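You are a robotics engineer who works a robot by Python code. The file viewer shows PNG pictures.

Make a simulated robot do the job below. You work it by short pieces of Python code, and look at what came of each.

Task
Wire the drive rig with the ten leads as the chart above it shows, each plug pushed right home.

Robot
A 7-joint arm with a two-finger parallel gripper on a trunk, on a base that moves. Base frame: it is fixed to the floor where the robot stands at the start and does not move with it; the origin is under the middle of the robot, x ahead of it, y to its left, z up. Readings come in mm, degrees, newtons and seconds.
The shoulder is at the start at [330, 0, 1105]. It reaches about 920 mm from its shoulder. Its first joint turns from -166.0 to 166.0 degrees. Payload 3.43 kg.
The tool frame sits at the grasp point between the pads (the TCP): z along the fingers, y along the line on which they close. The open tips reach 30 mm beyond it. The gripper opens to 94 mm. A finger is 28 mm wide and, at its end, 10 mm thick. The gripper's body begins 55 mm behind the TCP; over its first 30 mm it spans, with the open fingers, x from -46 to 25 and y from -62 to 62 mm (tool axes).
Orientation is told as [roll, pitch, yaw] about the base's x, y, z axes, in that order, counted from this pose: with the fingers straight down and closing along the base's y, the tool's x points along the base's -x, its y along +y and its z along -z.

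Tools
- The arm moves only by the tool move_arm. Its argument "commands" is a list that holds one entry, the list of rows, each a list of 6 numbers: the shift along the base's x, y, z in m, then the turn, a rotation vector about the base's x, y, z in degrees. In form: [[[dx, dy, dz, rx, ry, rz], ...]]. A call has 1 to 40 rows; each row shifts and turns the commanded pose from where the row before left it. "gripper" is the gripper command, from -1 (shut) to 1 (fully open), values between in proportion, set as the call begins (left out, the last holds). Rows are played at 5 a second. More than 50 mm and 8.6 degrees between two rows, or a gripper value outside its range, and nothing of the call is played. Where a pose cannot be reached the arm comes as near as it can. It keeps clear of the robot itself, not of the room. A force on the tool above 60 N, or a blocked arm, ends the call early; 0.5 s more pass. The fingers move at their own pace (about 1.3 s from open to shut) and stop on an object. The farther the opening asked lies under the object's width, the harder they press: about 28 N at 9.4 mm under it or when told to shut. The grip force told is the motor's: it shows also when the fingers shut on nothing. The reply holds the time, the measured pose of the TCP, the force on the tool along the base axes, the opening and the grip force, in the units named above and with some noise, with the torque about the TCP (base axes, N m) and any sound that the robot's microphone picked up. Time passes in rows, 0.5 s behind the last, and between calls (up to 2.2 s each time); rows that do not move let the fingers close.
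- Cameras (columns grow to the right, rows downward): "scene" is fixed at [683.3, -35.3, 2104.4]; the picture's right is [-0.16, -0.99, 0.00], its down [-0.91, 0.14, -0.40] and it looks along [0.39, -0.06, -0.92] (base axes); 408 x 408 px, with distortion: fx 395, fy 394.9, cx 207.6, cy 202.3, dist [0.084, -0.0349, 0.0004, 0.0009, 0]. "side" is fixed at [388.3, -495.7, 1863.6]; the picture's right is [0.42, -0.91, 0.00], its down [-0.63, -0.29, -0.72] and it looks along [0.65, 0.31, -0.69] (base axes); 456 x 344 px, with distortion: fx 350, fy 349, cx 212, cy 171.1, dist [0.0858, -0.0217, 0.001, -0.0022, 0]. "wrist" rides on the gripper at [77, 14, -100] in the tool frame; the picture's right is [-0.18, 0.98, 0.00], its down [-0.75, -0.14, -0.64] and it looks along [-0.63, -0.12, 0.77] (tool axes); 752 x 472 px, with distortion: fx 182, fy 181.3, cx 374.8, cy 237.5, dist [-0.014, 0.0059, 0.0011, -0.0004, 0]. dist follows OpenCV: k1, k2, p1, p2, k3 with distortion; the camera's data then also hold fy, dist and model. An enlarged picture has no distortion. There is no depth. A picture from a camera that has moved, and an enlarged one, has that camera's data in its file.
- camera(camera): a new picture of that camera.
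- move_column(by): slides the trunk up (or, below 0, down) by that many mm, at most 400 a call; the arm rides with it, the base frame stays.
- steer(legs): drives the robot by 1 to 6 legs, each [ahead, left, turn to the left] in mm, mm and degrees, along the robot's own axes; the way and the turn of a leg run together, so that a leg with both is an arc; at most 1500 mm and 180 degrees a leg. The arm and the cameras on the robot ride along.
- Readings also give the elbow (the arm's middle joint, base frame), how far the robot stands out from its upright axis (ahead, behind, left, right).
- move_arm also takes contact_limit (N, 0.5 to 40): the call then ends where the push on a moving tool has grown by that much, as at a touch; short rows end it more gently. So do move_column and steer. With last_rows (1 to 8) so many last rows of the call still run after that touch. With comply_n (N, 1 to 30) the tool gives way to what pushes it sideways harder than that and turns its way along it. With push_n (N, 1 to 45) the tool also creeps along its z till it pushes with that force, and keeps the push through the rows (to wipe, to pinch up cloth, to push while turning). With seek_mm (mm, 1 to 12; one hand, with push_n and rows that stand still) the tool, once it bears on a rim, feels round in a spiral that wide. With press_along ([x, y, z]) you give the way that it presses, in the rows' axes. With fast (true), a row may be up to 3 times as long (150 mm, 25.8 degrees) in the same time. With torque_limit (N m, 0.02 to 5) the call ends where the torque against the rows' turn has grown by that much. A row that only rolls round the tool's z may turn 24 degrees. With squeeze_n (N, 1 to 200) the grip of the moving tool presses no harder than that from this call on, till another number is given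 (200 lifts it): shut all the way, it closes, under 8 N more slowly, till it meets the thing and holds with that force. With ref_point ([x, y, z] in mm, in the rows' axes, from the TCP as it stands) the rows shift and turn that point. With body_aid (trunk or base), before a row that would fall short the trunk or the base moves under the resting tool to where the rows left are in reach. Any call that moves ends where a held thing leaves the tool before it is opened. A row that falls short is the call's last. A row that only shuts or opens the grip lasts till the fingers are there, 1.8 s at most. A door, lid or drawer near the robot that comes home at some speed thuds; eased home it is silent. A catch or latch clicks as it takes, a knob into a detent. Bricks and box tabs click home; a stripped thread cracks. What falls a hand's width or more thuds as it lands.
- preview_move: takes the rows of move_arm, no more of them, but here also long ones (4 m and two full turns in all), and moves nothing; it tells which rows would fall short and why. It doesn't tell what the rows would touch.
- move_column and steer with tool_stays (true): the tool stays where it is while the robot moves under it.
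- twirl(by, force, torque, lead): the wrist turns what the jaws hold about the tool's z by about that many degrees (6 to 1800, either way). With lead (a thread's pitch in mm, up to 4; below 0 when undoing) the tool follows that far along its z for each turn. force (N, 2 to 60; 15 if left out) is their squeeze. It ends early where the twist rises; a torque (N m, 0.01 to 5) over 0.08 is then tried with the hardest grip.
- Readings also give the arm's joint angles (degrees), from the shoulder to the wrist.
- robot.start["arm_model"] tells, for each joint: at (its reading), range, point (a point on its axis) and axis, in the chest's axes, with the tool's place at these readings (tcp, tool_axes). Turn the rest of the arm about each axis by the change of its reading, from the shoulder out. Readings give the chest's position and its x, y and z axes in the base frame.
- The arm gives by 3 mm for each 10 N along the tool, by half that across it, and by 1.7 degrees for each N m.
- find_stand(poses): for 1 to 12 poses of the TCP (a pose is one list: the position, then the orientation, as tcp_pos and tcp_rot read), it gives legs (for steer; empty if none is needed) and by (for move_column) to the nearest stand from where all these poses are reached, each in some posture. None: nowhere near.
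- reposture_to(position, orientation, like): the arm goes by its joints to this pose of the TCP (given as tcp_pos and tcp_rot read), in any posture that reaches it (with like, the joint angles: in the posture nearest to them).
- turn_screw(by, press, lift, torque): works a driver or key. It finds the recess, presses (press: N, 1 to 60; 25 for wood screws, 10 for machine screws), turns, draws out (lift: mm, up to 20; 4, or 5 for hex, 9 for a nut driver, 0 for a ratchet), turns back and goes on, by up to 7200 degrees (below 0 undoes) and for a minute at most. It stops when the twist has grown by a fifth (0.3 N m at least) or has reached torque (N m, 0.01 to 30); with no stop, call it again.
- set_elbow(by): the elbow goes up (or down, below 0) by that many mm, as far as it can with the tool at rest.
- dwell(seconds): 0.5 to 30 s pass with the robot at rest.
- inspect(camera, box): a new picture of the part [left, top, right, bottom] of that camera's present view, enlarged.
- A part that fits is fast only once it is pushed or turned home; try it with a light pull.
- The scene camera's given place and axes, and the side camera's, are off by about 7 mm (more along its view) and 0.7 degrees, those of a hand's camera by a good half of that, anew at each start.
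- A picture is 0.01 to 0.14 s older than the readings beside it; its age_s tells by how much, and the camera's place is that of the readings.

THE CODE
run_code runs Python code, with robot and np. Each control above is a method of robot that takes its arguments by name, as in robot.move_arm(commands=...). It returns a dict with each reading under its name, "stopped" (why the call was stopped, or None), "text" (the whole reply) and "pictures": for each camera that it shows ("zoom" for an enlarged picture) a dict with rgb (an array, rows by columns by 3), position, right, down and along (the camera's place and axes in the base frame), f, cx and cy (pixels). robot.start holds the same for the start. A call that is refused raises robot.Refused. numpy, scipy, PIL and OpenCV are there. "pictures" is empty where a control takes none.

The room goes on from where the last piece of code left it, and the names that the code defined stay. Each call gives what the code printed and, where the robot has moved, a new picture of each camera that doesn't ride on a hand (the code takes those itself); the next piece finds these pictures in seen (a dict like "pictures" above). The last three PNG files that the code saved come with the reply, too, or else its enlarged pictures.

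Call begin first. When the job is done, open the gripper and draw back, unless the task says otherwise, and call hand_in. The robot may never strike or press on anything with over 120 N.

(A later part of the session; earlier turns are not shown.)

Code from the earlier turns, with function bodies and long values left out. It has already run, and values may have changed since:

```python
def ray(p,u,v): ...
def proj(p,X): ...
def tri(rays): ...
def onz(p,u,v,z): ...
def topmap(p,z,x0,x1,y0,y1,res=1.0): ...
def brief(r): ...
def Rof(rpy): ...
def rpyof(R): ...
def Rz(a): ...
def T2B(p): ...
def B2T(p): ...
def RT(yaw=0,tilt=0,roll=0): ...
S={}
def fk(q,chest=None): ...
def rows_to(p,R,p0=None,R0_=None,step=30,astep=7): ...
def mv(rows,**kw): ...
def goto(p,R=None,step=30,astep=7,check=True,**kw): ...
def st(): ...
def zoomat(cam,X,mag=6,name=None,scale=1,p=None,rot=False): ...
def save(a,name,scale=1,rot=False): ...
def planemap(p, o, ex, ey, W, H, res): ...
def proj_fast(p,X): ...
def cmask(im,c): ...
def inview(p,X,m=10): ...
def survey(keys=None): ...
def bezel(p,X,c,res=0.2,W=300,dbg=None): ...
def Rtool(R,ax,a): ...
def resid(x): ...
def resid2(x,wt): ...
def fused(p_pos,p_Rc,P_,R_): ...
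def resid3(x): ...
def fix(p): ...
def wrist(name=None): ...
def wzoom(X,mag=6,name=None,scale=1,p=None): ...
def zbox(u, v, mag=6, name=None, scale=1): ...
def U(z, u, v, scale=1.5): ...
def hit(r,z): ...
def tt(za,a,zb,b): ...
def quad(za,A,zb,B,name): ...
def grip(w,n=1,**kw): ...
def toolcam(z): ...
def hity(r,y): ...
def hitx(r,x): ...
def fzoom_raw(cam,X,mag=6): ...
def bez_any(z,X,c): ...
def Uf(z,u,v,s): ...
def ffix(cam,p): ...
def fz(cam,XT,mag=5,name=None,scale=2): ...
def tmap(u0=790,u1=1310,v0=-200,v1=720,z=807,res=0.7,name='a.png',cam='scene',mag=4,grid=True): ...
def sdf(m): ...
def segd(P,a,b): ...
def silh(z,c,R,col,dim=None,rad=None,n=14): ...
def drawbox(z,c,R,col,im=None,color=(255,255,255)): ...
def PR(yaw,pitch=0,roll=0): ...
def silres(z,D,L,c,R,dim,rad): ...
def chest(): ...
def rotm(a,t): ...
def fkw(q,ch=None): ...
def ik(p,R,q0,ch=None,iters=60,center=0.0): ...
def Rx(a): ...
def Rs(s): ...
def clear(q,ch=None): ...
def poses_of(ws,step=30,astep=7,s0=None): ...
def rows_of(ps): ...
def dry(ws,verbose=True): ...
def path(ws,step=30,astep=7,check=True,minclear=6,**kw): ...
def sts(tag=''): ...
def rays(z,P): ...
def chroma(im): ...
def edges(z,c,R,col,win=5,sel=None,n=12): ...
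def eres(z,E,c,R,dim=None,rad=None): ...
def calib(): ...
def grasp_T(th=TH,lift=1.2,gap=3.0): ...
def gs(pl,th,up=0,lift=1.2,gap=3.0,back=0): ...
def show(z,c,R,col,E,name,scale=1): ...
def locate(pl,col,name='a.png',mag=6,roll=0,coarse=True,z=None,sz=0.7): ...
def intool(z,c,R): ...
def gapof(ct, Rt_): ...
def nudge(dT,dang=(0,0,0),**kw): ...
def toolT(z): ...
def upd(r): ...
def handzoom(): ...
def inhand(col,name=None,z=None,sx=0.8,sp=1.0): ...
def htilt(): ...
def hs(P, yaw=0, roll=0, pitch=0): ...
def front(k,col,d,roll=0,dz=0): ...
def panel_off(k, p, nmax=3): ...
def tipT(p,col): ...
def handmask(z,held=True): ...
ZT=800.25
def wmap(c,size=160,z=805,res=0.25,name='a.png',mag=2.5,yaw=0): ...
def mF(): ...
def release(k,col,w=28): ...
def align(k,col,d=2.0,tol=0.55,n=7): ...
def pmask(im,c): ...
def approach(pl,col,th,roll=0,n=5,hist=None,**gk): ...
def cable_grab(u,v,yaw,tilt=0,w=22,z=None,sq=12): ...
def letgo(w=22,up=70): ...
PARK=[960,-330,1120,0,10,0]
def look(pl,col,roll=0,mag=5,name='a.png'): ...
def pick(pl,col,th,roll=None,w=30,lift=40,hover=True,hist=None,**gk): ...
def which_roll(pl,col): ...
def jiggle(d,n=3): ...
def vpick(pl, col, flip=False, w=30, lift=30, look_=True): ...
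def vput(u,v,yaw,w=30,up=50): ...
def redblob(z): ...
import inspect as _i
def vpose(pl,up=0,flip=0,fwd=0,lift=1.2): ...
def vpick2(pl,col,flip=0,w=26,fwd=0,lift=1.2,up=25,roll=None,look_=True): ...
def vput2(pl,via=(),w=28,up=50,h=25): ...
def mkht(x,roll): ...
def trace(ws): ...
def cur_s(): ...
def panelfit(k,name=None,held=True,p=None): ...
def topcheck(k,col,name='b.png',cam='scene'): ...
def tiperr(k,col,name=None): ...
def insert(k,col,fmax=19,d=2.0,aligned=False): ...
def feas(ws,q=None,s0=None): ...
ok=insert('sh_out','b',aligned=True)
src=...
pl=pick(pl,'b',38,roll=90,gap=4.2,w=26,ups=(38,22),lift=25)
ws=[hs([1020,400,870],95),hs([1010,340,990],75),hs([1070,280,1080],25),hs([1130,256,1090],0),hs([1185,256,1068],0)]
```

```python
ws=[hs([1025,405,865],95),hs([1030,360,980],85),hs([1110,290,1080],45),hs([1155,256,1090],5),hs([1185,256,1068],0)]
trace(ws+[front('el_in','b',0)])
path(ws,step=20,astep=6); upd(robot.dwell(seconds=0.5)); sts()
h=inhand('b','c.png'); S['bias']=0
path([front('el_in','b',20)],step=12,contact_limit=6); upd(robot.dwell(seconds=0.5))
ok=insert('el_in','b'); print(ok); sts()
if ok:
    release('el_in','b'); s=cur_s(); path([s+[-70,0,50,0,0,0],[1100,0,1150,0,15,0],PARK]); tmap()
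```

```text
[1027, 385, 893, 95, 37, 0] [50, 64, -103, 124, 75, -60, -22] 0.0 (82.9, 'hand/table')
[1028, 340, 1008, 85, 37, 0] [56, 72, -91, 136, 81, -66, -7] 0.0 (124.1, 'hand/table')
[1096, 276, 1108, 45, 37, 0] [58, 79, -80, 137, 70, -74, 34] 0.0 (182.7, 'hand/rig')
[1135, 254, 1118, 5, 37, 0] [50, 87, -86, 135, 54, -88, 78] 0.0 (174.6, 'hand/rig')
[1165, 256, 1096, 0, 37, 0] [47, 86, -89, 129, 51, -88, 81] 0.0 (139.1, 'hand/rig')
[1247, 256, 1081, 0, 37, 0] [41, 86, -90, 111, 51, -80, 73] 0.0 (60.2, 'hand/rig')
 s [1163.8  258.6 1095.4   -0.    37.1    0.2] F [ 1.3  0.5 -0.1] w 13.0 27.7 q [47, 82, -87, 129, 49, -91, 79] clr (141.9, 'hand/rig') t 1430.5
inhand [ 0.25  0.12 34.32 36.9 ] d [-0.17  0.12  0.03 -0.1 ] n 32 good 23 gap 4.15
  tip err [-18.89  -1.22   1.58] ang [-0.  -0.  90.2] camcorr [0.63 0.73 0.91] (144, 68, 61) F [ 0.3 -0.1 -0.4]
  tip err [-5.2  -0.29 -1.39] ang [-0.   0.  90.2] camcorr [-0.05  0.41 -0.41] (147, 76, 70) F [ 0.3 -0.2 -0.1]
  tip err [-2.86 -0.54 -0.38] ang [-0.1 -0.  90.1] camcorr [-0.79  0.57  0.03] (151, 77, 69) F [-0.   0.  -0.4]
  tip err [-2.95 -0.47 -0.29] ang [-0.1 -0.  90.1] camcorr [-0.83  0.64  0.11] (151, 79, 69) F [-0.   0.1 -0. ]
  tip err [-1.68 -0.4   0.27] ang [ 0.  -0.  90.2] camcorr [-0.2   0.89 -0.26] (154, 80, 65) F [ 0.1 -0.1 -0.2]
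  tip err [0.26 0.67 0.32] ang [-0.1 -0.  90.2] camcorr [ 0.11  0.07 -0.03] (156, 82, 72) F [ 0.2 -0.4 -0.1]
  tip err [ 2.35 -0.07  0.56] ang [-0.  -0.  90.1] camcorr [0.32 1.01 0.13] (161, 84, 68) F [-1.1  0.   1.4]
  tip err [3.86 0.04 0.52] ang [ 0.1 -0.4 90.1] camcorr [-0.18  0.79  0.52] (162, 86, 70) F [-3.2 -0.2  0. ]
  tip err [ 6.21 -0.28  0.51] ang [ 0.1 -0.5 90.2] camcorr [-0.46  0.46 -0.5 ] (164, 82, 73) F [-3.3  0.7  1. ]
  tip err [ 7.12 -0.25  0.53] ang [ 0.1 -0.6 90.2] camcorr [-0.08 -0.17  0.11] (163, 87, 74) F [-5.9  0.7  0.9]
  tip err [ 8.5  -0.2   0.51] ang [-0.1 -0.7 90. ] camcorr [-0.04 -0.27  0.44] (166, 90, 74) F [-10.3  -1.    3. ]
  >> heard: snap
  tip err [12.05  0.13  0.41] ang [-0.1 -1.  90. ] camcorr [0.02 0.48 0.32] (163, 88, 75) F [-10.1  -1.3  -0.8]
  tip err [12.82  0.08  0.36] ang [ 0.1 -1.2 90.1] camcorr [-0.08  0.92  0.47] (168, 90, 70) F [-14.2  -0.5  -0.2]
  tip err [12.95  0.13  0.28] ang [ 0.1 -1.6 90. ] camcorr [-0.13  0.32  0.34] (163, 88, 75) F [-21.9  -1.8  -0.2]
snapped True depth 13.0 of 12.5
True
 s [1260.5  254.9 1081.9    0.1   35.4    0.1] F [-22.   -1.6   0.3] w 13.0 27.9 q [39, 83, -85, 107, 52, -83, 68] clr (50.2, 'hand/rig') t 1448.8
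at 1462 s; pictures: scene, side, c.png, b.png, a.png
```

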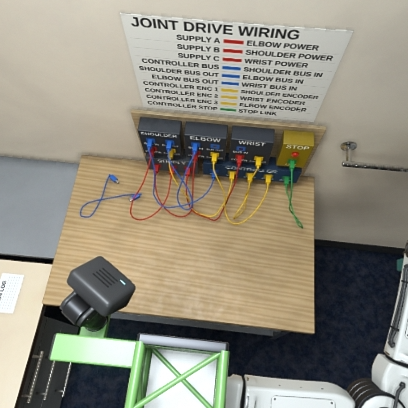

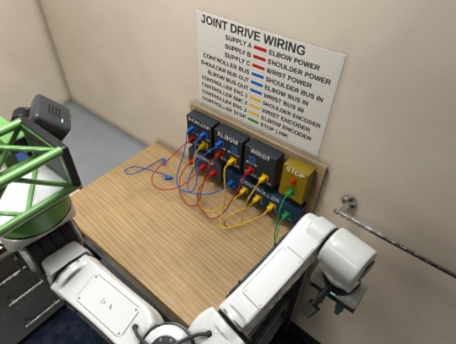

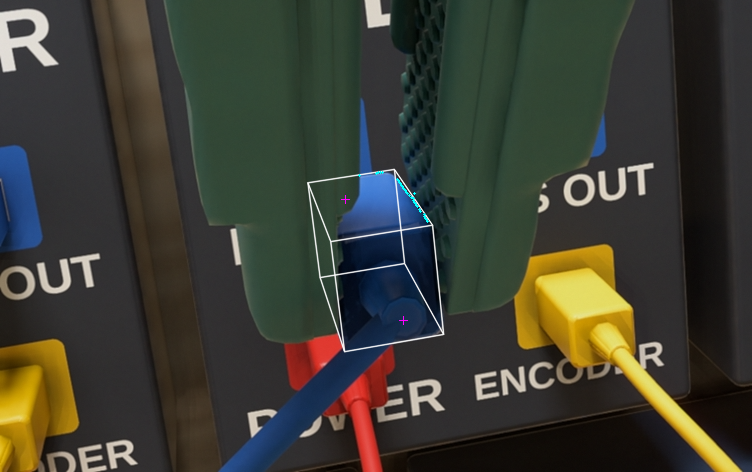

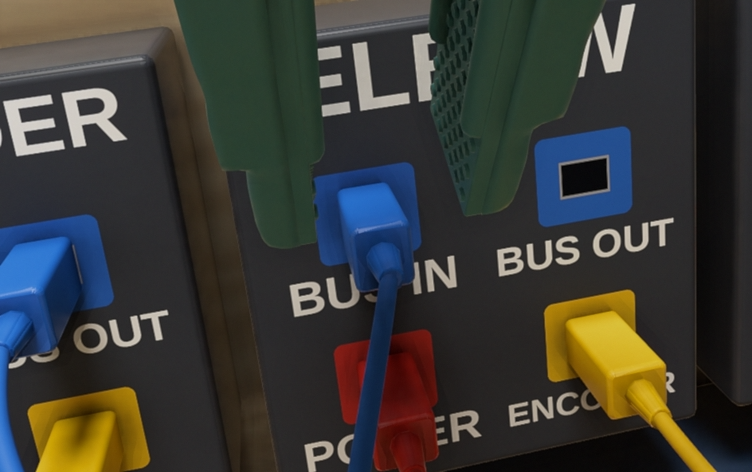

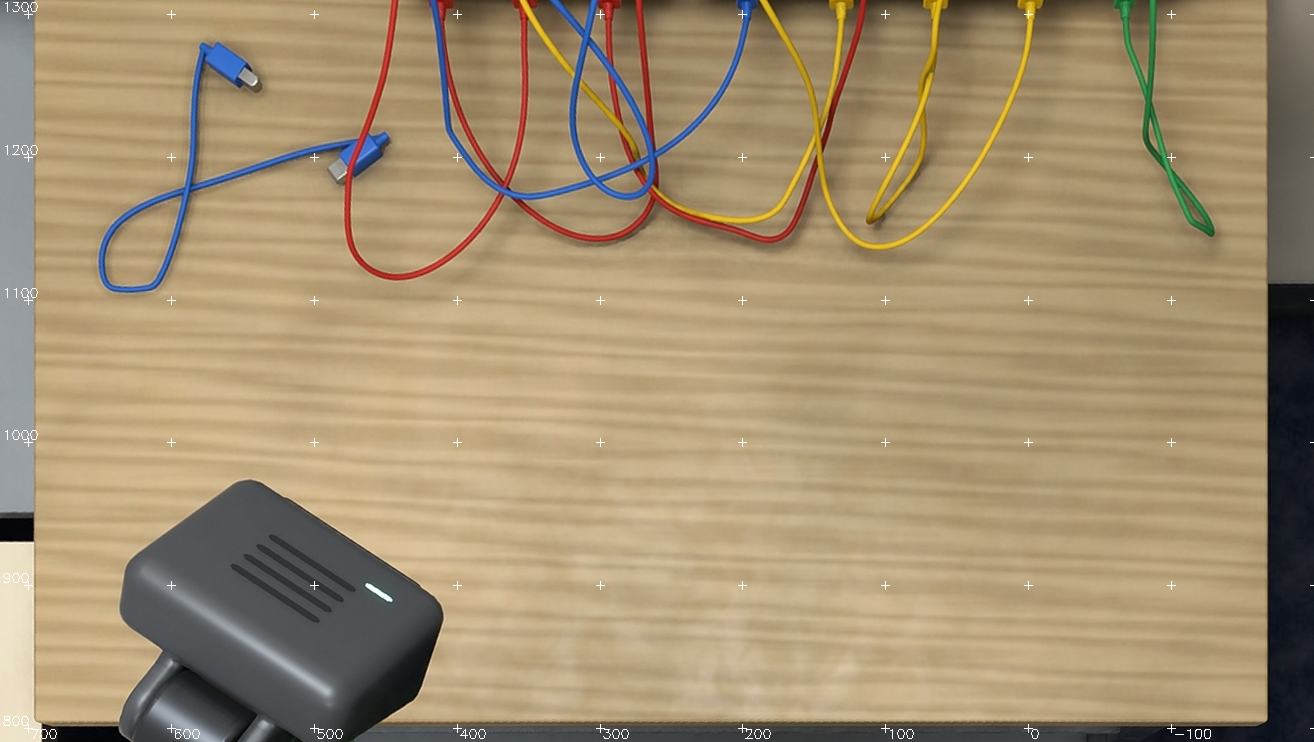

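```python
tmap(1080,1300,440,680,res=0.3,mag=6,name='a.png')
def cpose(u,v,yaw,tilt,z=None):
    off=B2T(Rs([0,0,0,yaw,tilt,0])@np.array([0,0,30.])); low=14*abs(np.sin(np.radians(tilt)))
    return np.r_[np.array([u,v,(ZT+1.8 if z is None else z)+low])-off,yaw,tilt,0]
for u in (1235,1215):
    for tilt in (0,12,22):
        s=cpose(u,584,-3,tilt); ws=[[1080,100,1130,0,15,0],[1090,450,1080,0,tilt,0],[1120,580,1000,0,tilt,0],s+[0,0,70,0,0,0],s]
        print(u,tilt); dry(ws)
```

```text
1235 0
dry: q [-34, 75, -94, 9, 92, -75, 46] err 31.1 clear (78.1, 'wrist/wall') | would fall short: row 11, 12 (row 11: the arm is stretched; short by 19.0 mm and 0.0 degrees; no clear posture reaches the last pose from here; it does with the base 71.0 mm ahead and 71.0 to the left; it does with the tool turned by [13.0, -27.0, 0.0] degrees about the base axes; with body_aid the robot looks for a place from which the rows are in reach)
1235 12
dry: q [-21, 74, -95, 37, 72, -69, 67] err 0.0 clear (82.7, 'hand/wall') | every row is in reach
1235 22
dry: q [-14, 72, -99, 55, 57, -69, 83] err 0.0 clear (75.7, 'hand/table') | every row is in reach
1215 0
dry: q [-27, 76, -96, 24, 90, -74, 55] err 21.2 clear (78.8, 'wrist/wall') | would fall short: row 12 (row 12: the arm is stretched; short by 58.0 mm and 0.0 degrees; the last pose is in reach with the trunk moved by -100.0 mm; with body_aid the robot looks for a place from which the rows are in reach)
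1215 12
dry: q [-16, 74, -97, 51, 70, -71, 75] err 0.0 clear (83.0, 'hand/table') | every row is in reach
1215 22
dry: q [-11, 72, -100, 63, 55, -71, 87] err 0.0 clear (75.7, 'hand/table') | every row is in reach
at 1462 s; pictures: scene, side, a.png
```

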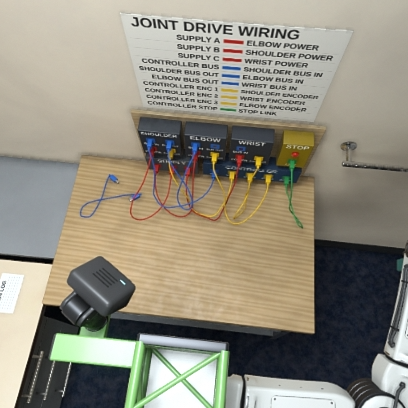

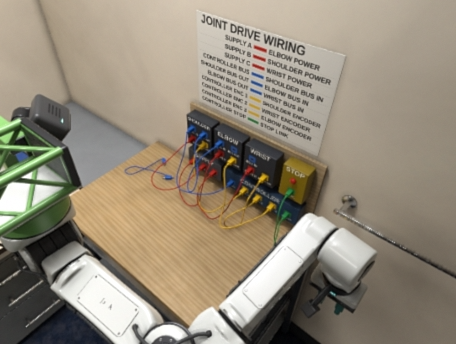

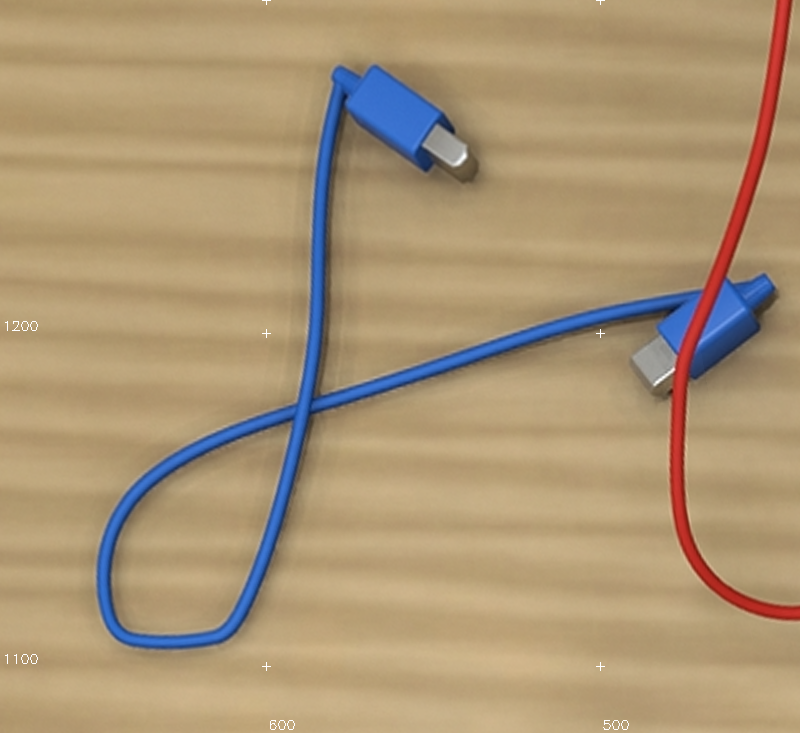

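```python
grip(22)
path([[1080,100,1130,0,15,0],[1070,450,1080,0,15,0],[1110,584,1000,0,15,0]]); sts()
s=cable_grab(1228,584.3,-2,tilt=15,w=22)
path([s+[-10,0,45,0,0,0],s+[-60,0,95,0,0,0]],step=12,check=False); upd(robot.dwell(seconds=0.5)); sts()
wrist('a.png'); fz('side',[1150,560,850],4,'c.png',2);
```

```text
s [1104.8  587.5 1000.6   -0.2   14.8   -0.2] F [ 0.2 -0.5  0.6] w 22.4 0.1 q [-3, 88, -93, 94, 73, -89, 98] clr (207.9, 'hand/rig') t 1470.4
grab s [1224.4  585.2  835.3   -2.2   15.2   -0.2] F [-0.5 -0.1 -0.6] w 3.4 12.2 q [-18, 74, -99, 47, 69, -68, 74] clr (80.7, 'hand/table') t 1476.6
 s [1160.6  584.1  927.4   -2.2   14.7    0.2] F [-0.5  0.5 -0.2] w 3.4 12.1 q [-6, 81, -98, 79, 68, -81, 91] clr (154.1, 'hand/wall') t 1479.8
at 1480 s; pictures: scene, side, b.png, a.png, c.png
```

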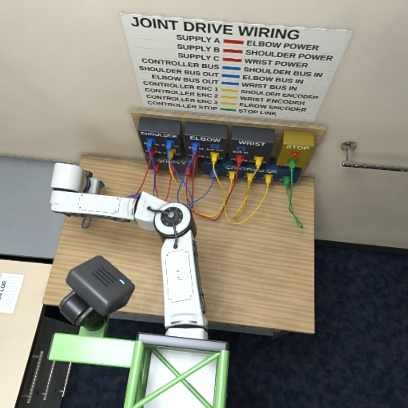

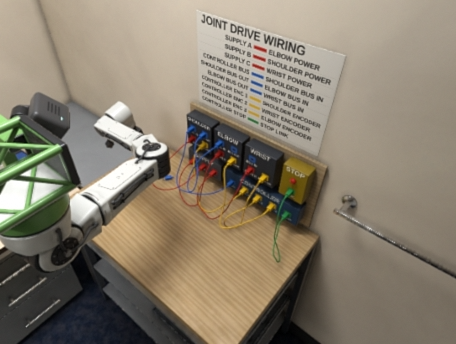

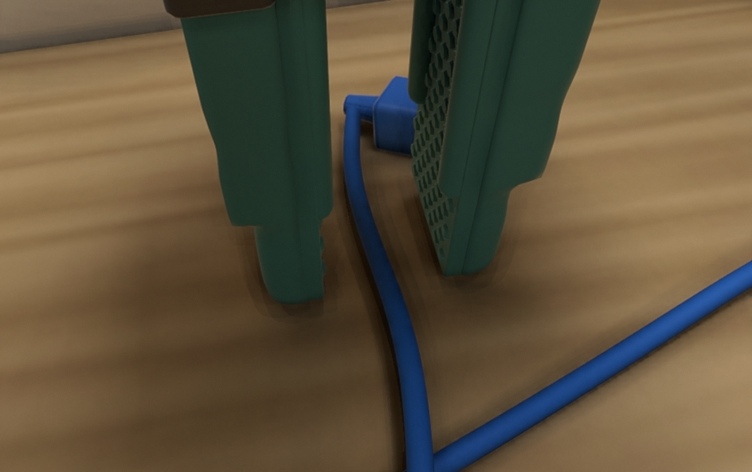

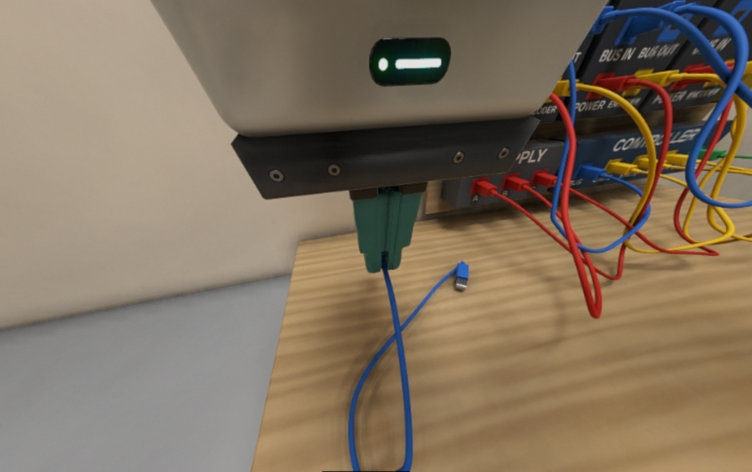

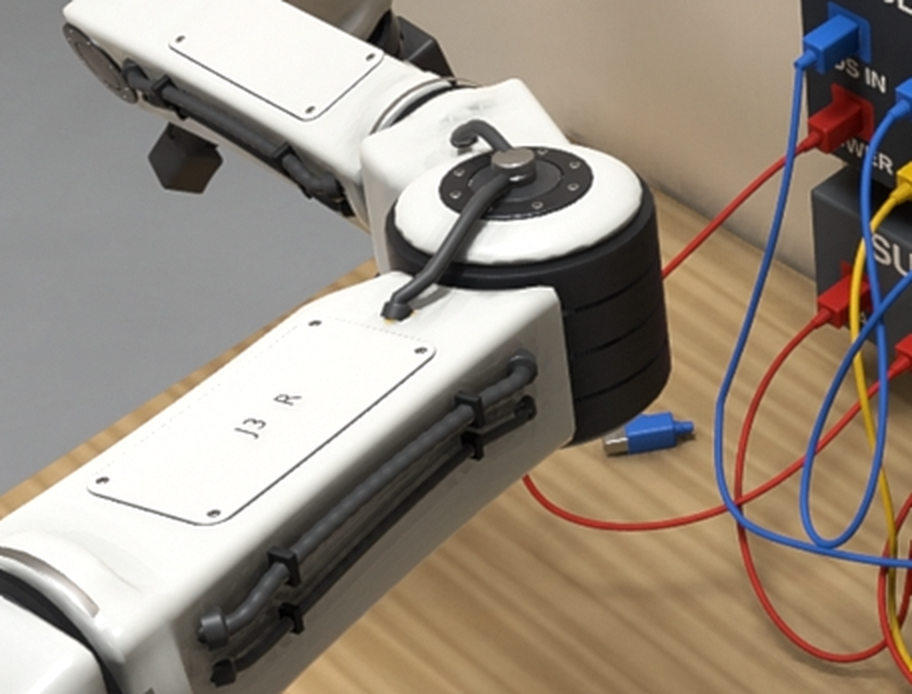

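```python
ws=[[1040,570,925,-10,10,0],[965,480,925,-30,3,0],[955,360,920,-45,0,0],[960,300,915,-45,0,0]]
trace(ws); path(ws,step=16,astep=5); upd(robot.dwell(seconds=0.5)); sts()
wrist('a.png'); fz('side',[1000,350,850],3,'c.png',2); tmap(name='b.png');
```

```text
[1040, 570, 925, -10, 10, 0] [0, 79, -97, 103, 69, -90, 115] 0.0 (174.5, 'hand/table')
[965, 480, 925, -30, 3, 0] [14, 77, -99, 125, 73, -92, 142] 0.0 (175.5, 'hand/table')
[955, 360, 920, -45, 0, 0] [35, 77, -104, 138, 71, -91, 150] 0.0 (173.7, 'hand/table')
[960, 300, 915, -45, 0, 0] [45, 79, -107, 141, 70, -89, 143] 0.0 (168.7, 'hand/table')
 s [962.8 299.2 917.1 -44.9   0.4  -0.1] F [0.1 0.4 0.4] w 3.4 12.4 q [46, 74, -104, 141, 69, -94, 141] clr (171.7, 'hand/table') t 1486.2
at 1486 s; pictures: scene, side, a.png, c.png, b.png
```

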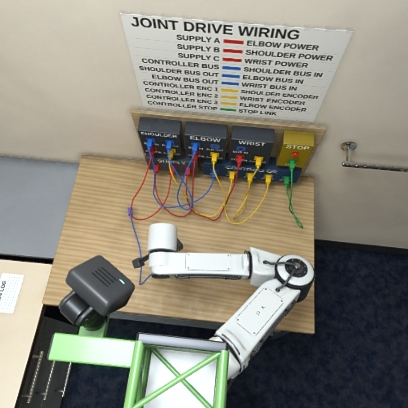

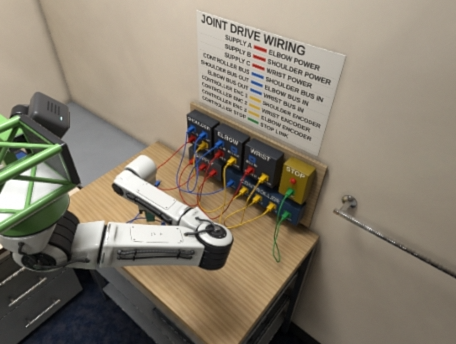

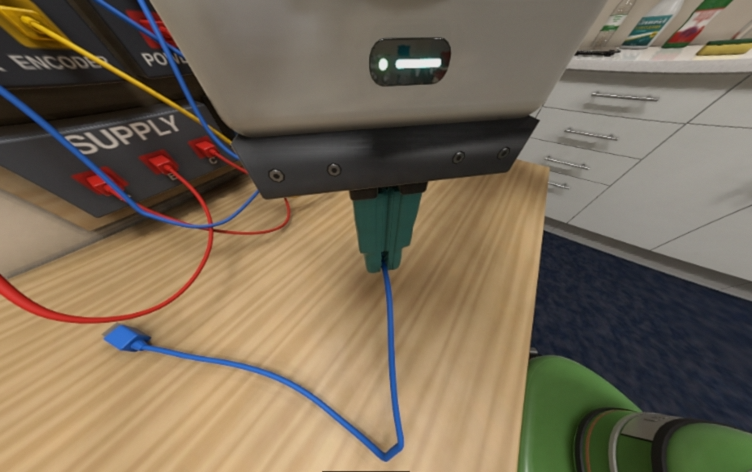

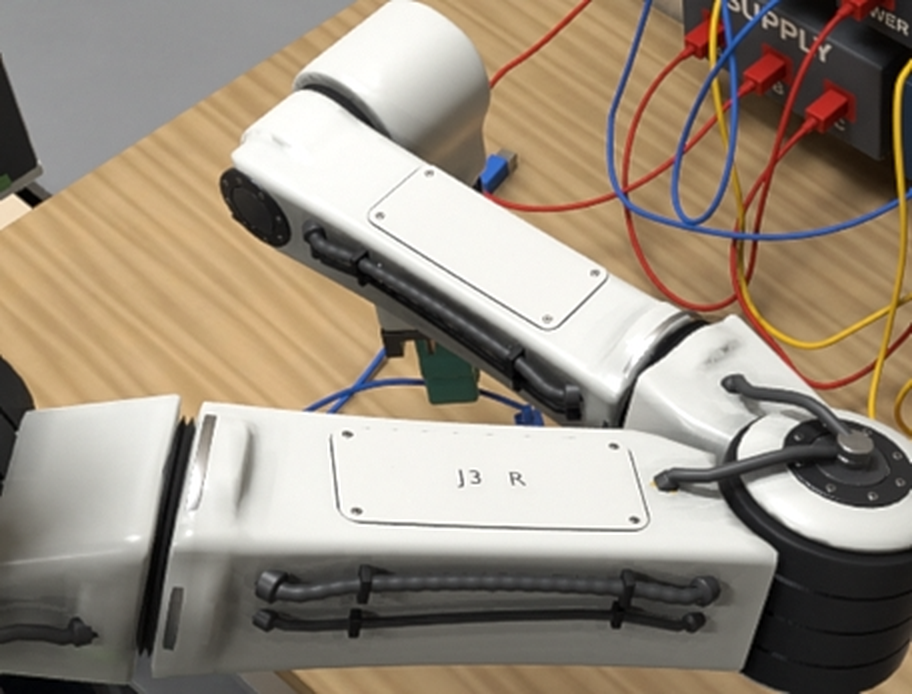

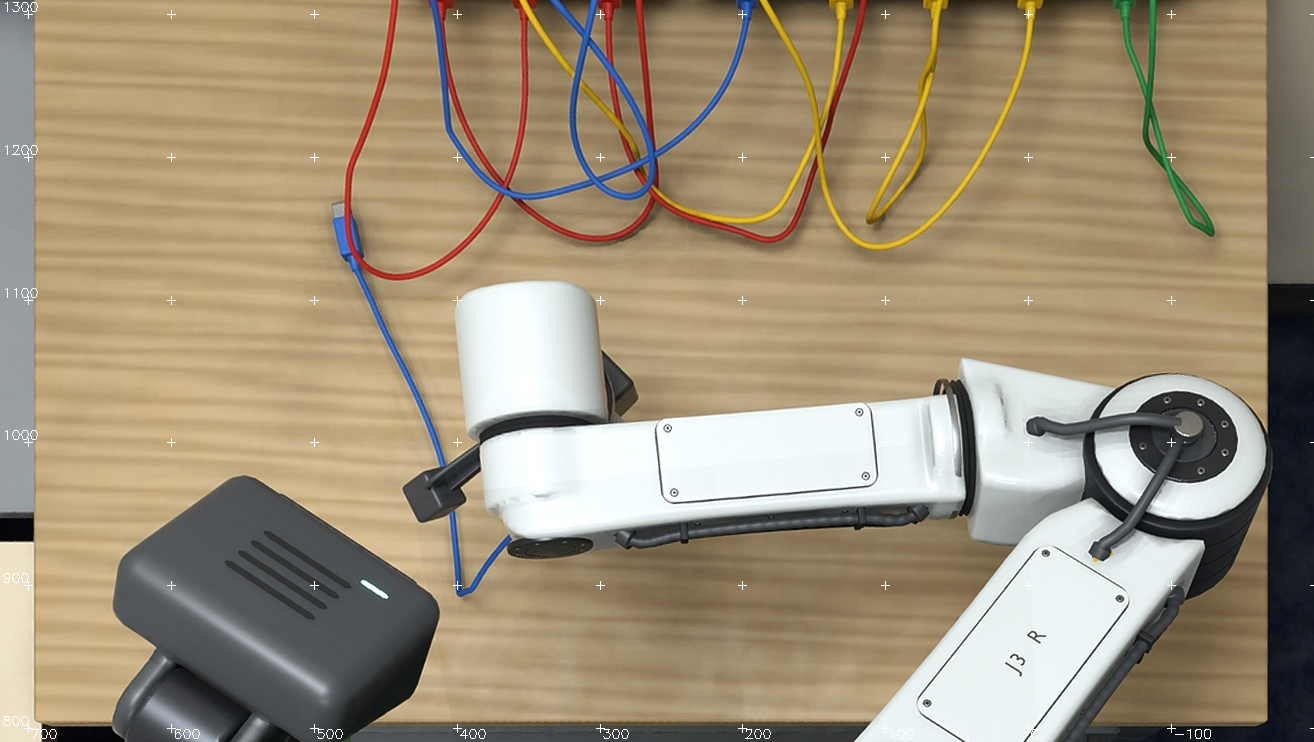

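```python
ws=[[935,200,915,-55,0,0],[945,100,912,-55,0,0],[965,50,905,-50,0,0]]
trace(ws); path(ws,step=14,astep=5); sts()
path([[960,58,870,-50,0,0],[950,72,838,-50,0,0]],step=7,contact_limit=4,check=False); sts()
letgo(w=24,up=70); s=cur_s(); path([[1000,-50,1050,-20,5,0],PARK]); tmap()
```

```text
[935, 200, 915, -55, 0, 0] [65, 78, -110, 147, 66, -90, 140] 8.3 (165.9, 'hand/table')
[945, 100, 912, -55, 0, 0] [80, 83, -111, 144, 68, -84, 122] 4.4 (165.7, 'hand/table')
[965, 50, 905, -50, 0, 0] [83, 84, -111, 137, 71, -81, 107] 0.0 (158.7, 'hand/table')
Traceback (most recent call last):
  File "code151", line 2, in <module>
    trace(ws); path(ws,step=14,astep=5); sts()
               ~~~~^^^^^^^^^^^^^^^^^^^^
  File "code26", line 44, in path
    if not ok: raise RuntimeError('preview: '+t)
               ^^^^^^^^^^^^^^^^^^^^^^^^^^^^^^^^^
RuntimeError: preview: would fall short: row 1 (row 1: joint 4, 6 at its end (1 is at the shoulder); short by 18.0 mm and 2.0 degrees; another posture of the arm reaches the last pose; with body_aid the robot looks for a place from which the rows are in reach)
at 1486 s; pictures: scene, side
```

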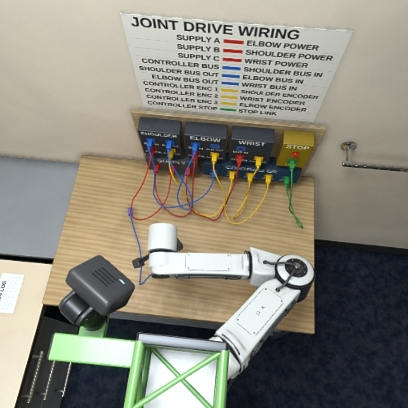

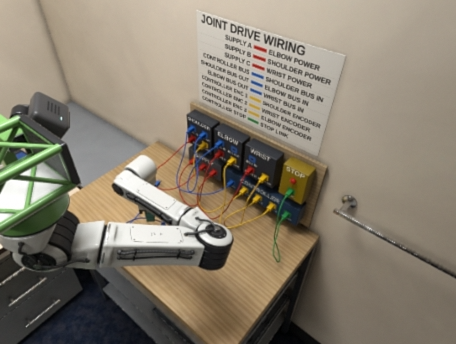

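```python
ws=[[962,200,908,-55,0,0],[960,100,906,-55,0,0],[965,45,903,-50,0,0]]
trace(ws); path(ws,step=14,astep=5); sts()
path([[960,53,870,-50,0,0],[950,67,838,-50,0,0]],step=7,contact_limit=4,check=False); sts()
letgo(w=24,up=70); s=cur_s(); path([[1000,-50,1050,-20,5,0],PARK]); tmap()
```

```text
[962, 200, 908, -55, 0, 0] [63, 77, -109, 143, 67, -89, 137] 0.0 (161.7, 'hand/table')
[960, 100, 906, -55, 0, 0] [78, 81, -111, 141, 69, -84, 121] 0.0 (159.7, 'hand/table')
[965, 45, 903, -50, 0, 0] [84, 84, -111, 137, 70, -81, 106] 0.0 (156.7, 'hand/table')
 s [965.3  47.4 902.6 -49.8   0.1   0.1] F [ 0.1 -0.2  0.1] w 3.4 12.2 q [84, 81, -109, 137, 70, -84, 106] clr (156.3, 'hand/table') t 1490.7
 s [947.2  66.2 838.9 -49.8   0.2   0. ] F [ 0.2 -0.6  0. ] w 3.4 12.1 q [84, 75, -120, 135, 58, -81, 108] clr (92.2, 'hand/table') t 1493.9
at 1500 s; pictures: scene, side, a.png
```

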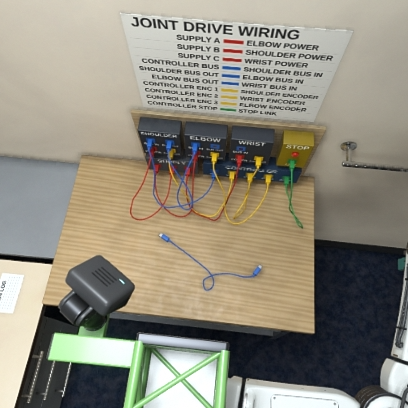

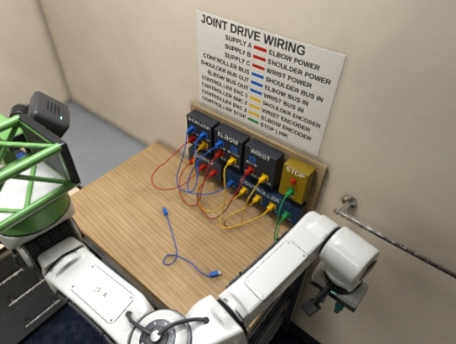

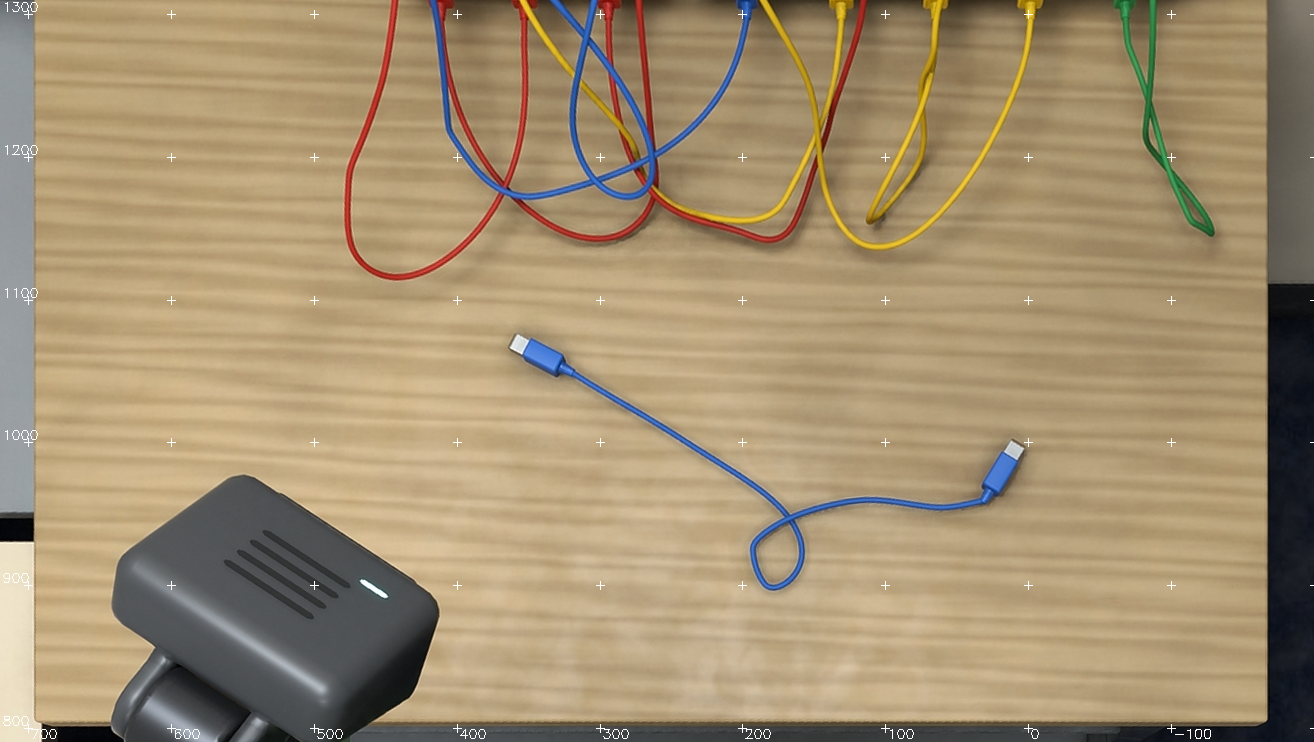

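```python
pl=np.array([979.5,19,-31.])
ws=[[1000,-100,1020,-25,25,0],gs(pl,36,80),gs(pl,36,0),gs(pl,36,40)]
trace(ws); dry(ws)
path(ws[:2]); upd(robot.dwell(seconds=0.5)); r,x=which_roll(pl,'b')
pl=pick(x[:3],'b',36,roll=90,gap=4.2,w=26)
ws=[hs([1000,30,900],-28),hs([1060,100,1010],-15),hs([1130,180,1085],0),hs([1185,196,1068],0)]
trace(ws+[front('el_out','b',0)])
```

```text
[1000, -100, 1020, -25, 25, 0] [100, 83, -95, 135, 59, -79, 62] 0.0 (254.5, 'hand/table')
[963, 29, 914, -31, 36, 0] [98, 65, -127, 146, 11, -90, 86] 0.0 (124.7, 'hand/table')
[963, 29, 834, -31, 36, 0] [102, 59, -136, 135, 1, -81, 84] 0.0 (44.7, 'hand/table')
[963, 29, 874, -31, 36, 0] [101, 60, -132, 141, 5, -86, 83] 0.0 (64.7, 'hand/table')
dry: q [101, 61, -132, 141, 5, -86, 84] err 0.0 clear (44.7, 'hand/table') | every row is in reach
rolls [(np.float64(1.0663653303113014), 0.47, 60, 0, array([990.77,  10.86, -31.24, 795.77])), (np.float64(0.2059729027018193), 0.13, 61, 90, array([978.07,  20.81, -31.03, 808.17]))]
look [977.28  20.62 -31.07 808.26] [0.15, 61.0, 0.078] -> [977.6   20.37]
look [977.34  21.14 -30.88 807.89] [0.29, 55.0, 0.076] -> [977.33  21.15]
plug [978.54  19.95 -30.69 807.31] [0.31, 55.0, 0.095] gap/lift/y [2.45, 8.02, -0.77] corr [-1.89  0.19 -7.73] 0.2
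plug [977.09  20.79 -30.81 807.97] [0.24, 56.0, 0.086] gap/lift/y [4.6, 1.37, 0.77] corr [ 0.72  0.37 -1.08] 0.3
plug [979.32  19.93 -30.27 807.69] [0.28, 54.0, 0.094] gap/lift/y [3.43, -0.28, 0.08] corr [-0.65  0.37  0.58] 0.4
closed s [962.   30.4 833.8 -31.2  35.9  -0. ] F [-0.4  0.7  0.7] w 12.7 28.2 q [104, 56, -136, 136, 0, -82, 80] clr (43.8, 'hand/table') t 1511.5
inhand [-0.99  0.19 32.17 35.71] d [-0.3   0.19  0.03 -0.21] n 41 good 36 gap 3.65
[983, 39, 926, -28, 36, 0] [97, 58, -120, 146, 13, -94, 77] 0.0 (110.7, 'hand/table')
[1041, 105, 1036, -15, 36, 0] [76, 74, -98, 147, 39, -96, 83] 18.2 (157.9, 'hand/table')
[1110, 180, 1111, 0, 36, 0] [62, 89, -86, 140, 57, -85, 78] 6.7 (193.5, 'hand/rig')
[1165, 196, 1094, 0, 36, 0] [56, 88, -89, 129, 54, -82, 75] 0.0 (136.1, 'hand/rig')
[1248, 195, 1078, 0, 36, 0] [48, 87, -90, 112, 54, -76, 68] 0.0 (57.1, 'hand/rig')
at 1513 s; pictures: scene, side, a.png, b.png
```

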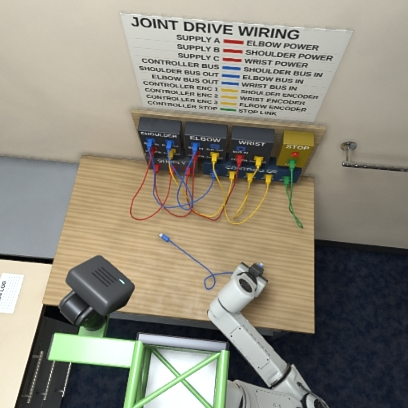

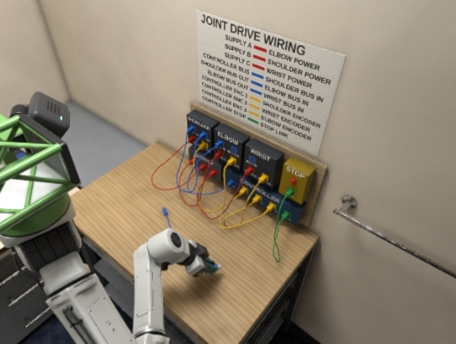

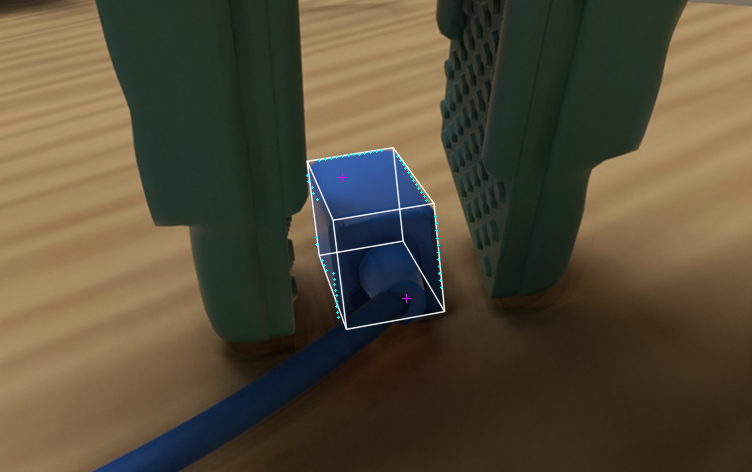

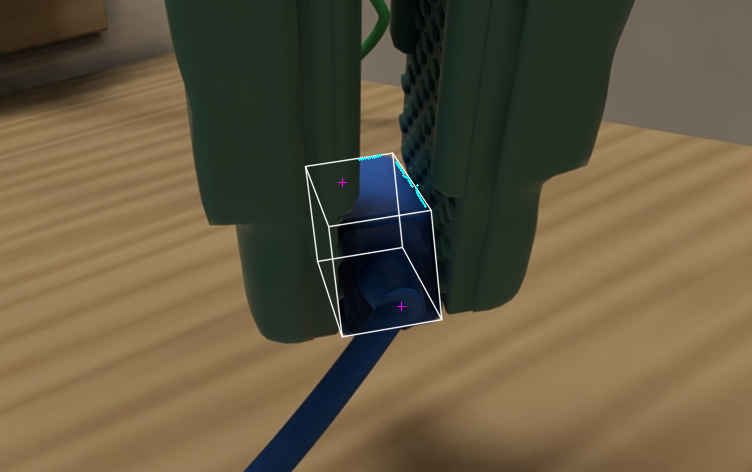

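```python
ws=[hs([1030,40,890],-28),hs([1095,100,1000],-12),hs([1150,180,1080],0),hs([1185,196,1068],0)]
trace(ws+[front('el_out','b',0)])
path(ws,step=18,astep=6); upd(robot.dwell(seconds=0.5)); sts()
h=inhand('b','c.png'); wrist('a.png'); tmap(name='b.png');
```

```text
[1013, 49, 916, -28, 36, 0] [91, 56, -117, 141, 13, -95, 77] 0.0 (98.6, 'hand/table')
[1076, 104, 1026, -12, 36, 0] [74, 72, -97, 143, 38, -93, 76] 0.0 (148.9, 'hand/table')
[1130, 180, 1106, 0, 36, 0] [60, 86, -86, 136, 56, -86, 75] 0.0 (173.0, 'hand/rig')
[1165, 196, 1094, 0, 36, 0] [56, 86, -88, 129, 54, -84, 74] 0.0 (136.1, 'hand/rig')
[1248, 195, 1078, 0, 36, 0] [48, 85, -89, 112, 54, -77, 67] 0.0 (57.1, 'hand/rig')
 s [1164.5  197.5 1093.3    0.1   35.5   -0.1] F [-0.1 -0.4 -0.6] w 12.7 27.6 q [53, 74, -80, 129, 49, -95, 67] clr (136.9, 'hand/rig') t 1518.6
inhand [-0.69  0.13 31.99 34.34] d [ 0.3   0.13 -0.18 -1.37] n 39 good 35 gap 3.09
at 1519 s; pictures: scene, side, c.png, a.png, b.png
```

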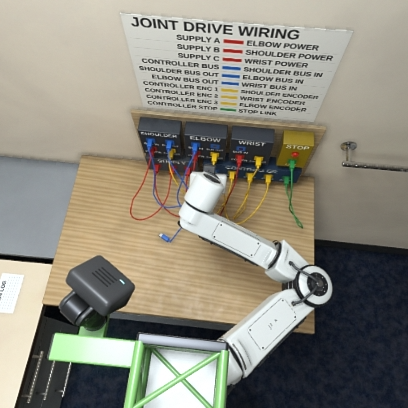

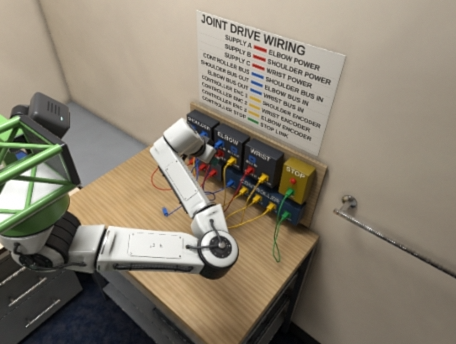

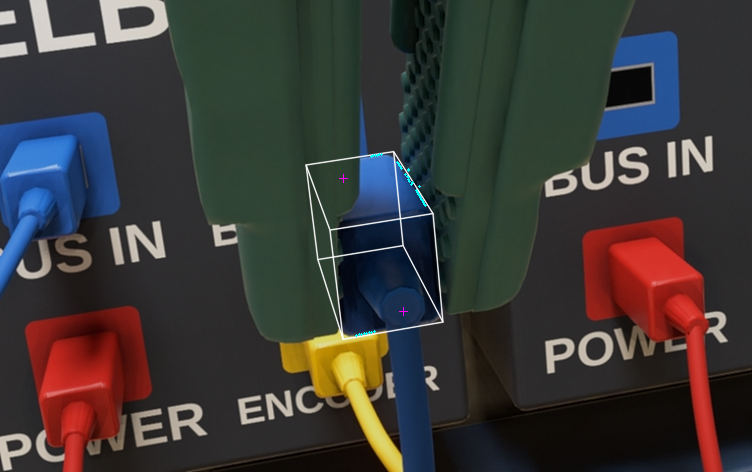

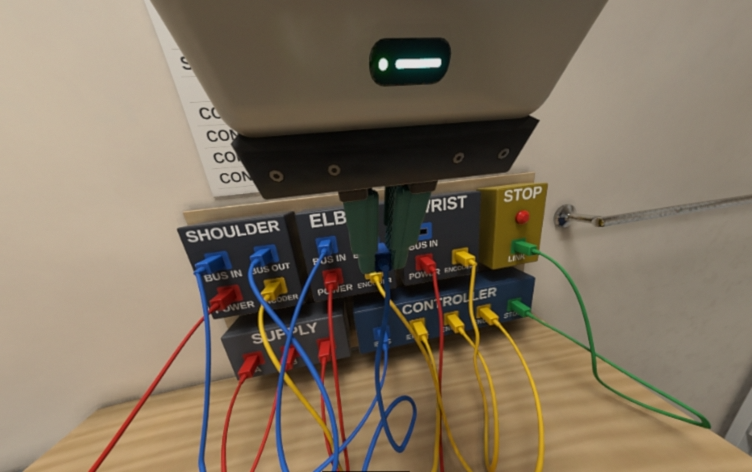

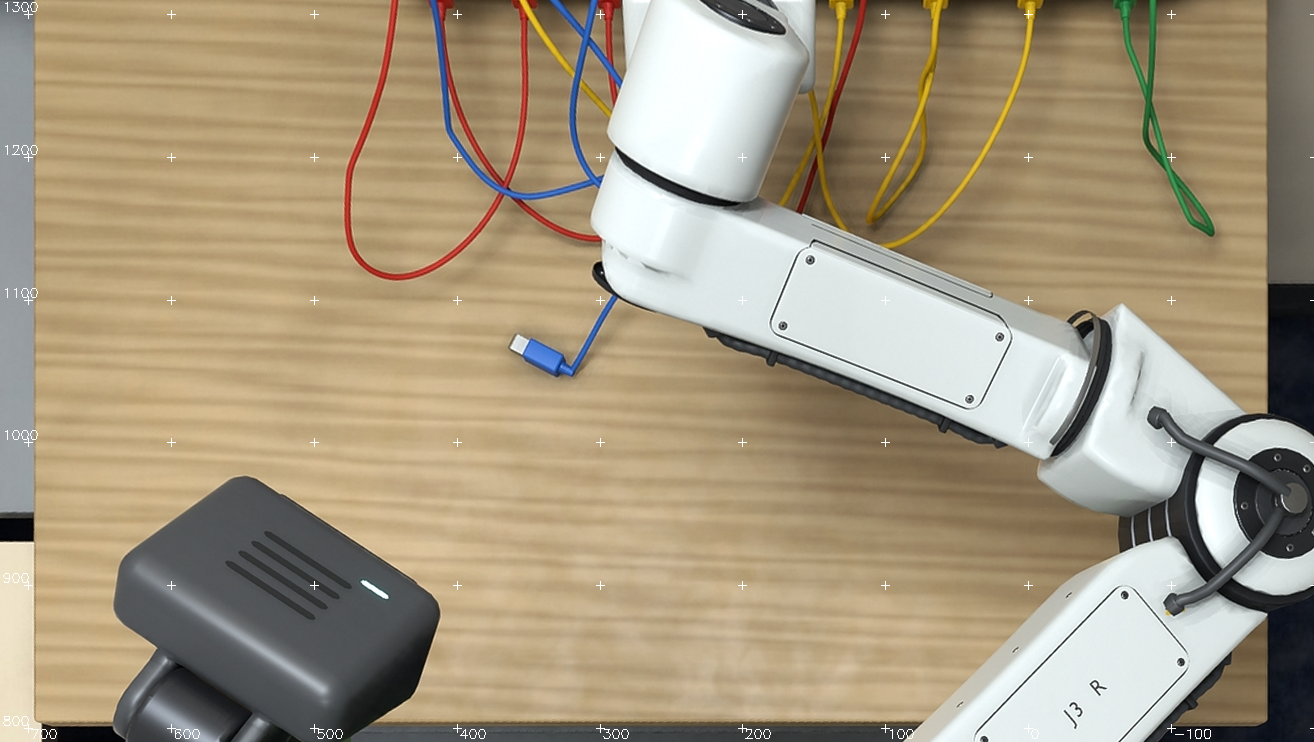

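```python
S['ht']=mkht([-0.85,0.15,32.08,35.0],90); S['bias']=0
path([front('el_out','b',20)],step=10,contact_limit=6); upd(robot.dwell(seconds=0.5))
ok=insert('el_out','b'); print(ok); sts()
if ok:
    release('el_out','b'); s=cur_s(); path([s+[-70,0,50,0,0,0],[1100,0,1150,0,15,0],PARK]); tmap(); fz('side',[1130,260,870],3,'c.png',2)
```

```text
tip err [-19.92  -1.75   1.92] ang [ 0.1  0.5 90.3] camcorr [-0.44 -0.07  0.47] (151, 79, 66) F [-0.  -0.3 -0.4]
  tip err [-2.3   0.02 -0.23] ang [ 0.1  0.6 90.3] camcorr [-0.25  0.49  0.91] (167, 83, 77) F [ 0.3  0.2 -0.1]
  tip err [ 1.44 -0.38 -0.13] ang [ 0.1  0.1 90.2] camcorr [0.15 0.92 0.8 ] (168, 79, 67) F [-0.1  0.1  0.7]
  tip err [ 2.48  0.22 -0.12] ang [ 0.2  0.1 90.2] camcorr [-0.67  0.25  0.57] (166, 89, 66) F [-2.1  0.2  1. ]
  tip err [ 4.85  0.09 -0.08] ang [ 0.2 -0.2 90.3] camcorr [-0.1   0.81  0.56] (166, 89, 67) F [-3.3  0.7 -0.7]
  tip err [ 6.38  0.13 -0.12] ang [-0.  -0.1 90.3] camcorr [0.33 0.48 0.81] (168, 80, 73) F [-4.5 -0.7  0.5]
  tip err [ 7.72  0.27 -0.1 ] ang [ 0.2 -0.4 90.3] camcorr [0.13 0.3  0.11] (168, 90, 74) F [-8.9  0.2  1. ]
  tip err [10.94  0.33 -0.12] ang [-0.  -0.4 90.2] camcorr [ 0.79  0.15 -0.25] (164, 88, 72) F [-9.4 -1.3  1.1]
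  >> heard: snap
  tip err [12.32  0.37 -0.12] ang [-0.  -0.3 90.2] camcorr [-0.15  0.71  1.17] (164, 79, 68) F [-9.1 -1.5  2.4]
  tip err [12.79  0.39 -0.13] ang [-0.  -0.8 90.1] camcorr [0.44 0.73 0.19] (163, 86, 64) F [-16.3  -1.6   0.9]
  tip err [12.87  0.37 -0.18] ang [ 0.2 -1.1 90.2] camcorr [-0.73  0.4   0.44] (163, 88, 71) F [-22.4  -0.5   1.3]
snapped True depth 12.9 of 12.5
True
 s [1261.3  194.8 1078.9    0.3   33.9    0.3] F [-22.3  -0.6   0.6] w 12.7 28.2 q [44, 76, -79, 107, 50, -86, 58] clr (47.1, 'hand/rig') t 1534.7
at 1547 s; pictures: scene, side, b.png, a.png, c.png
```

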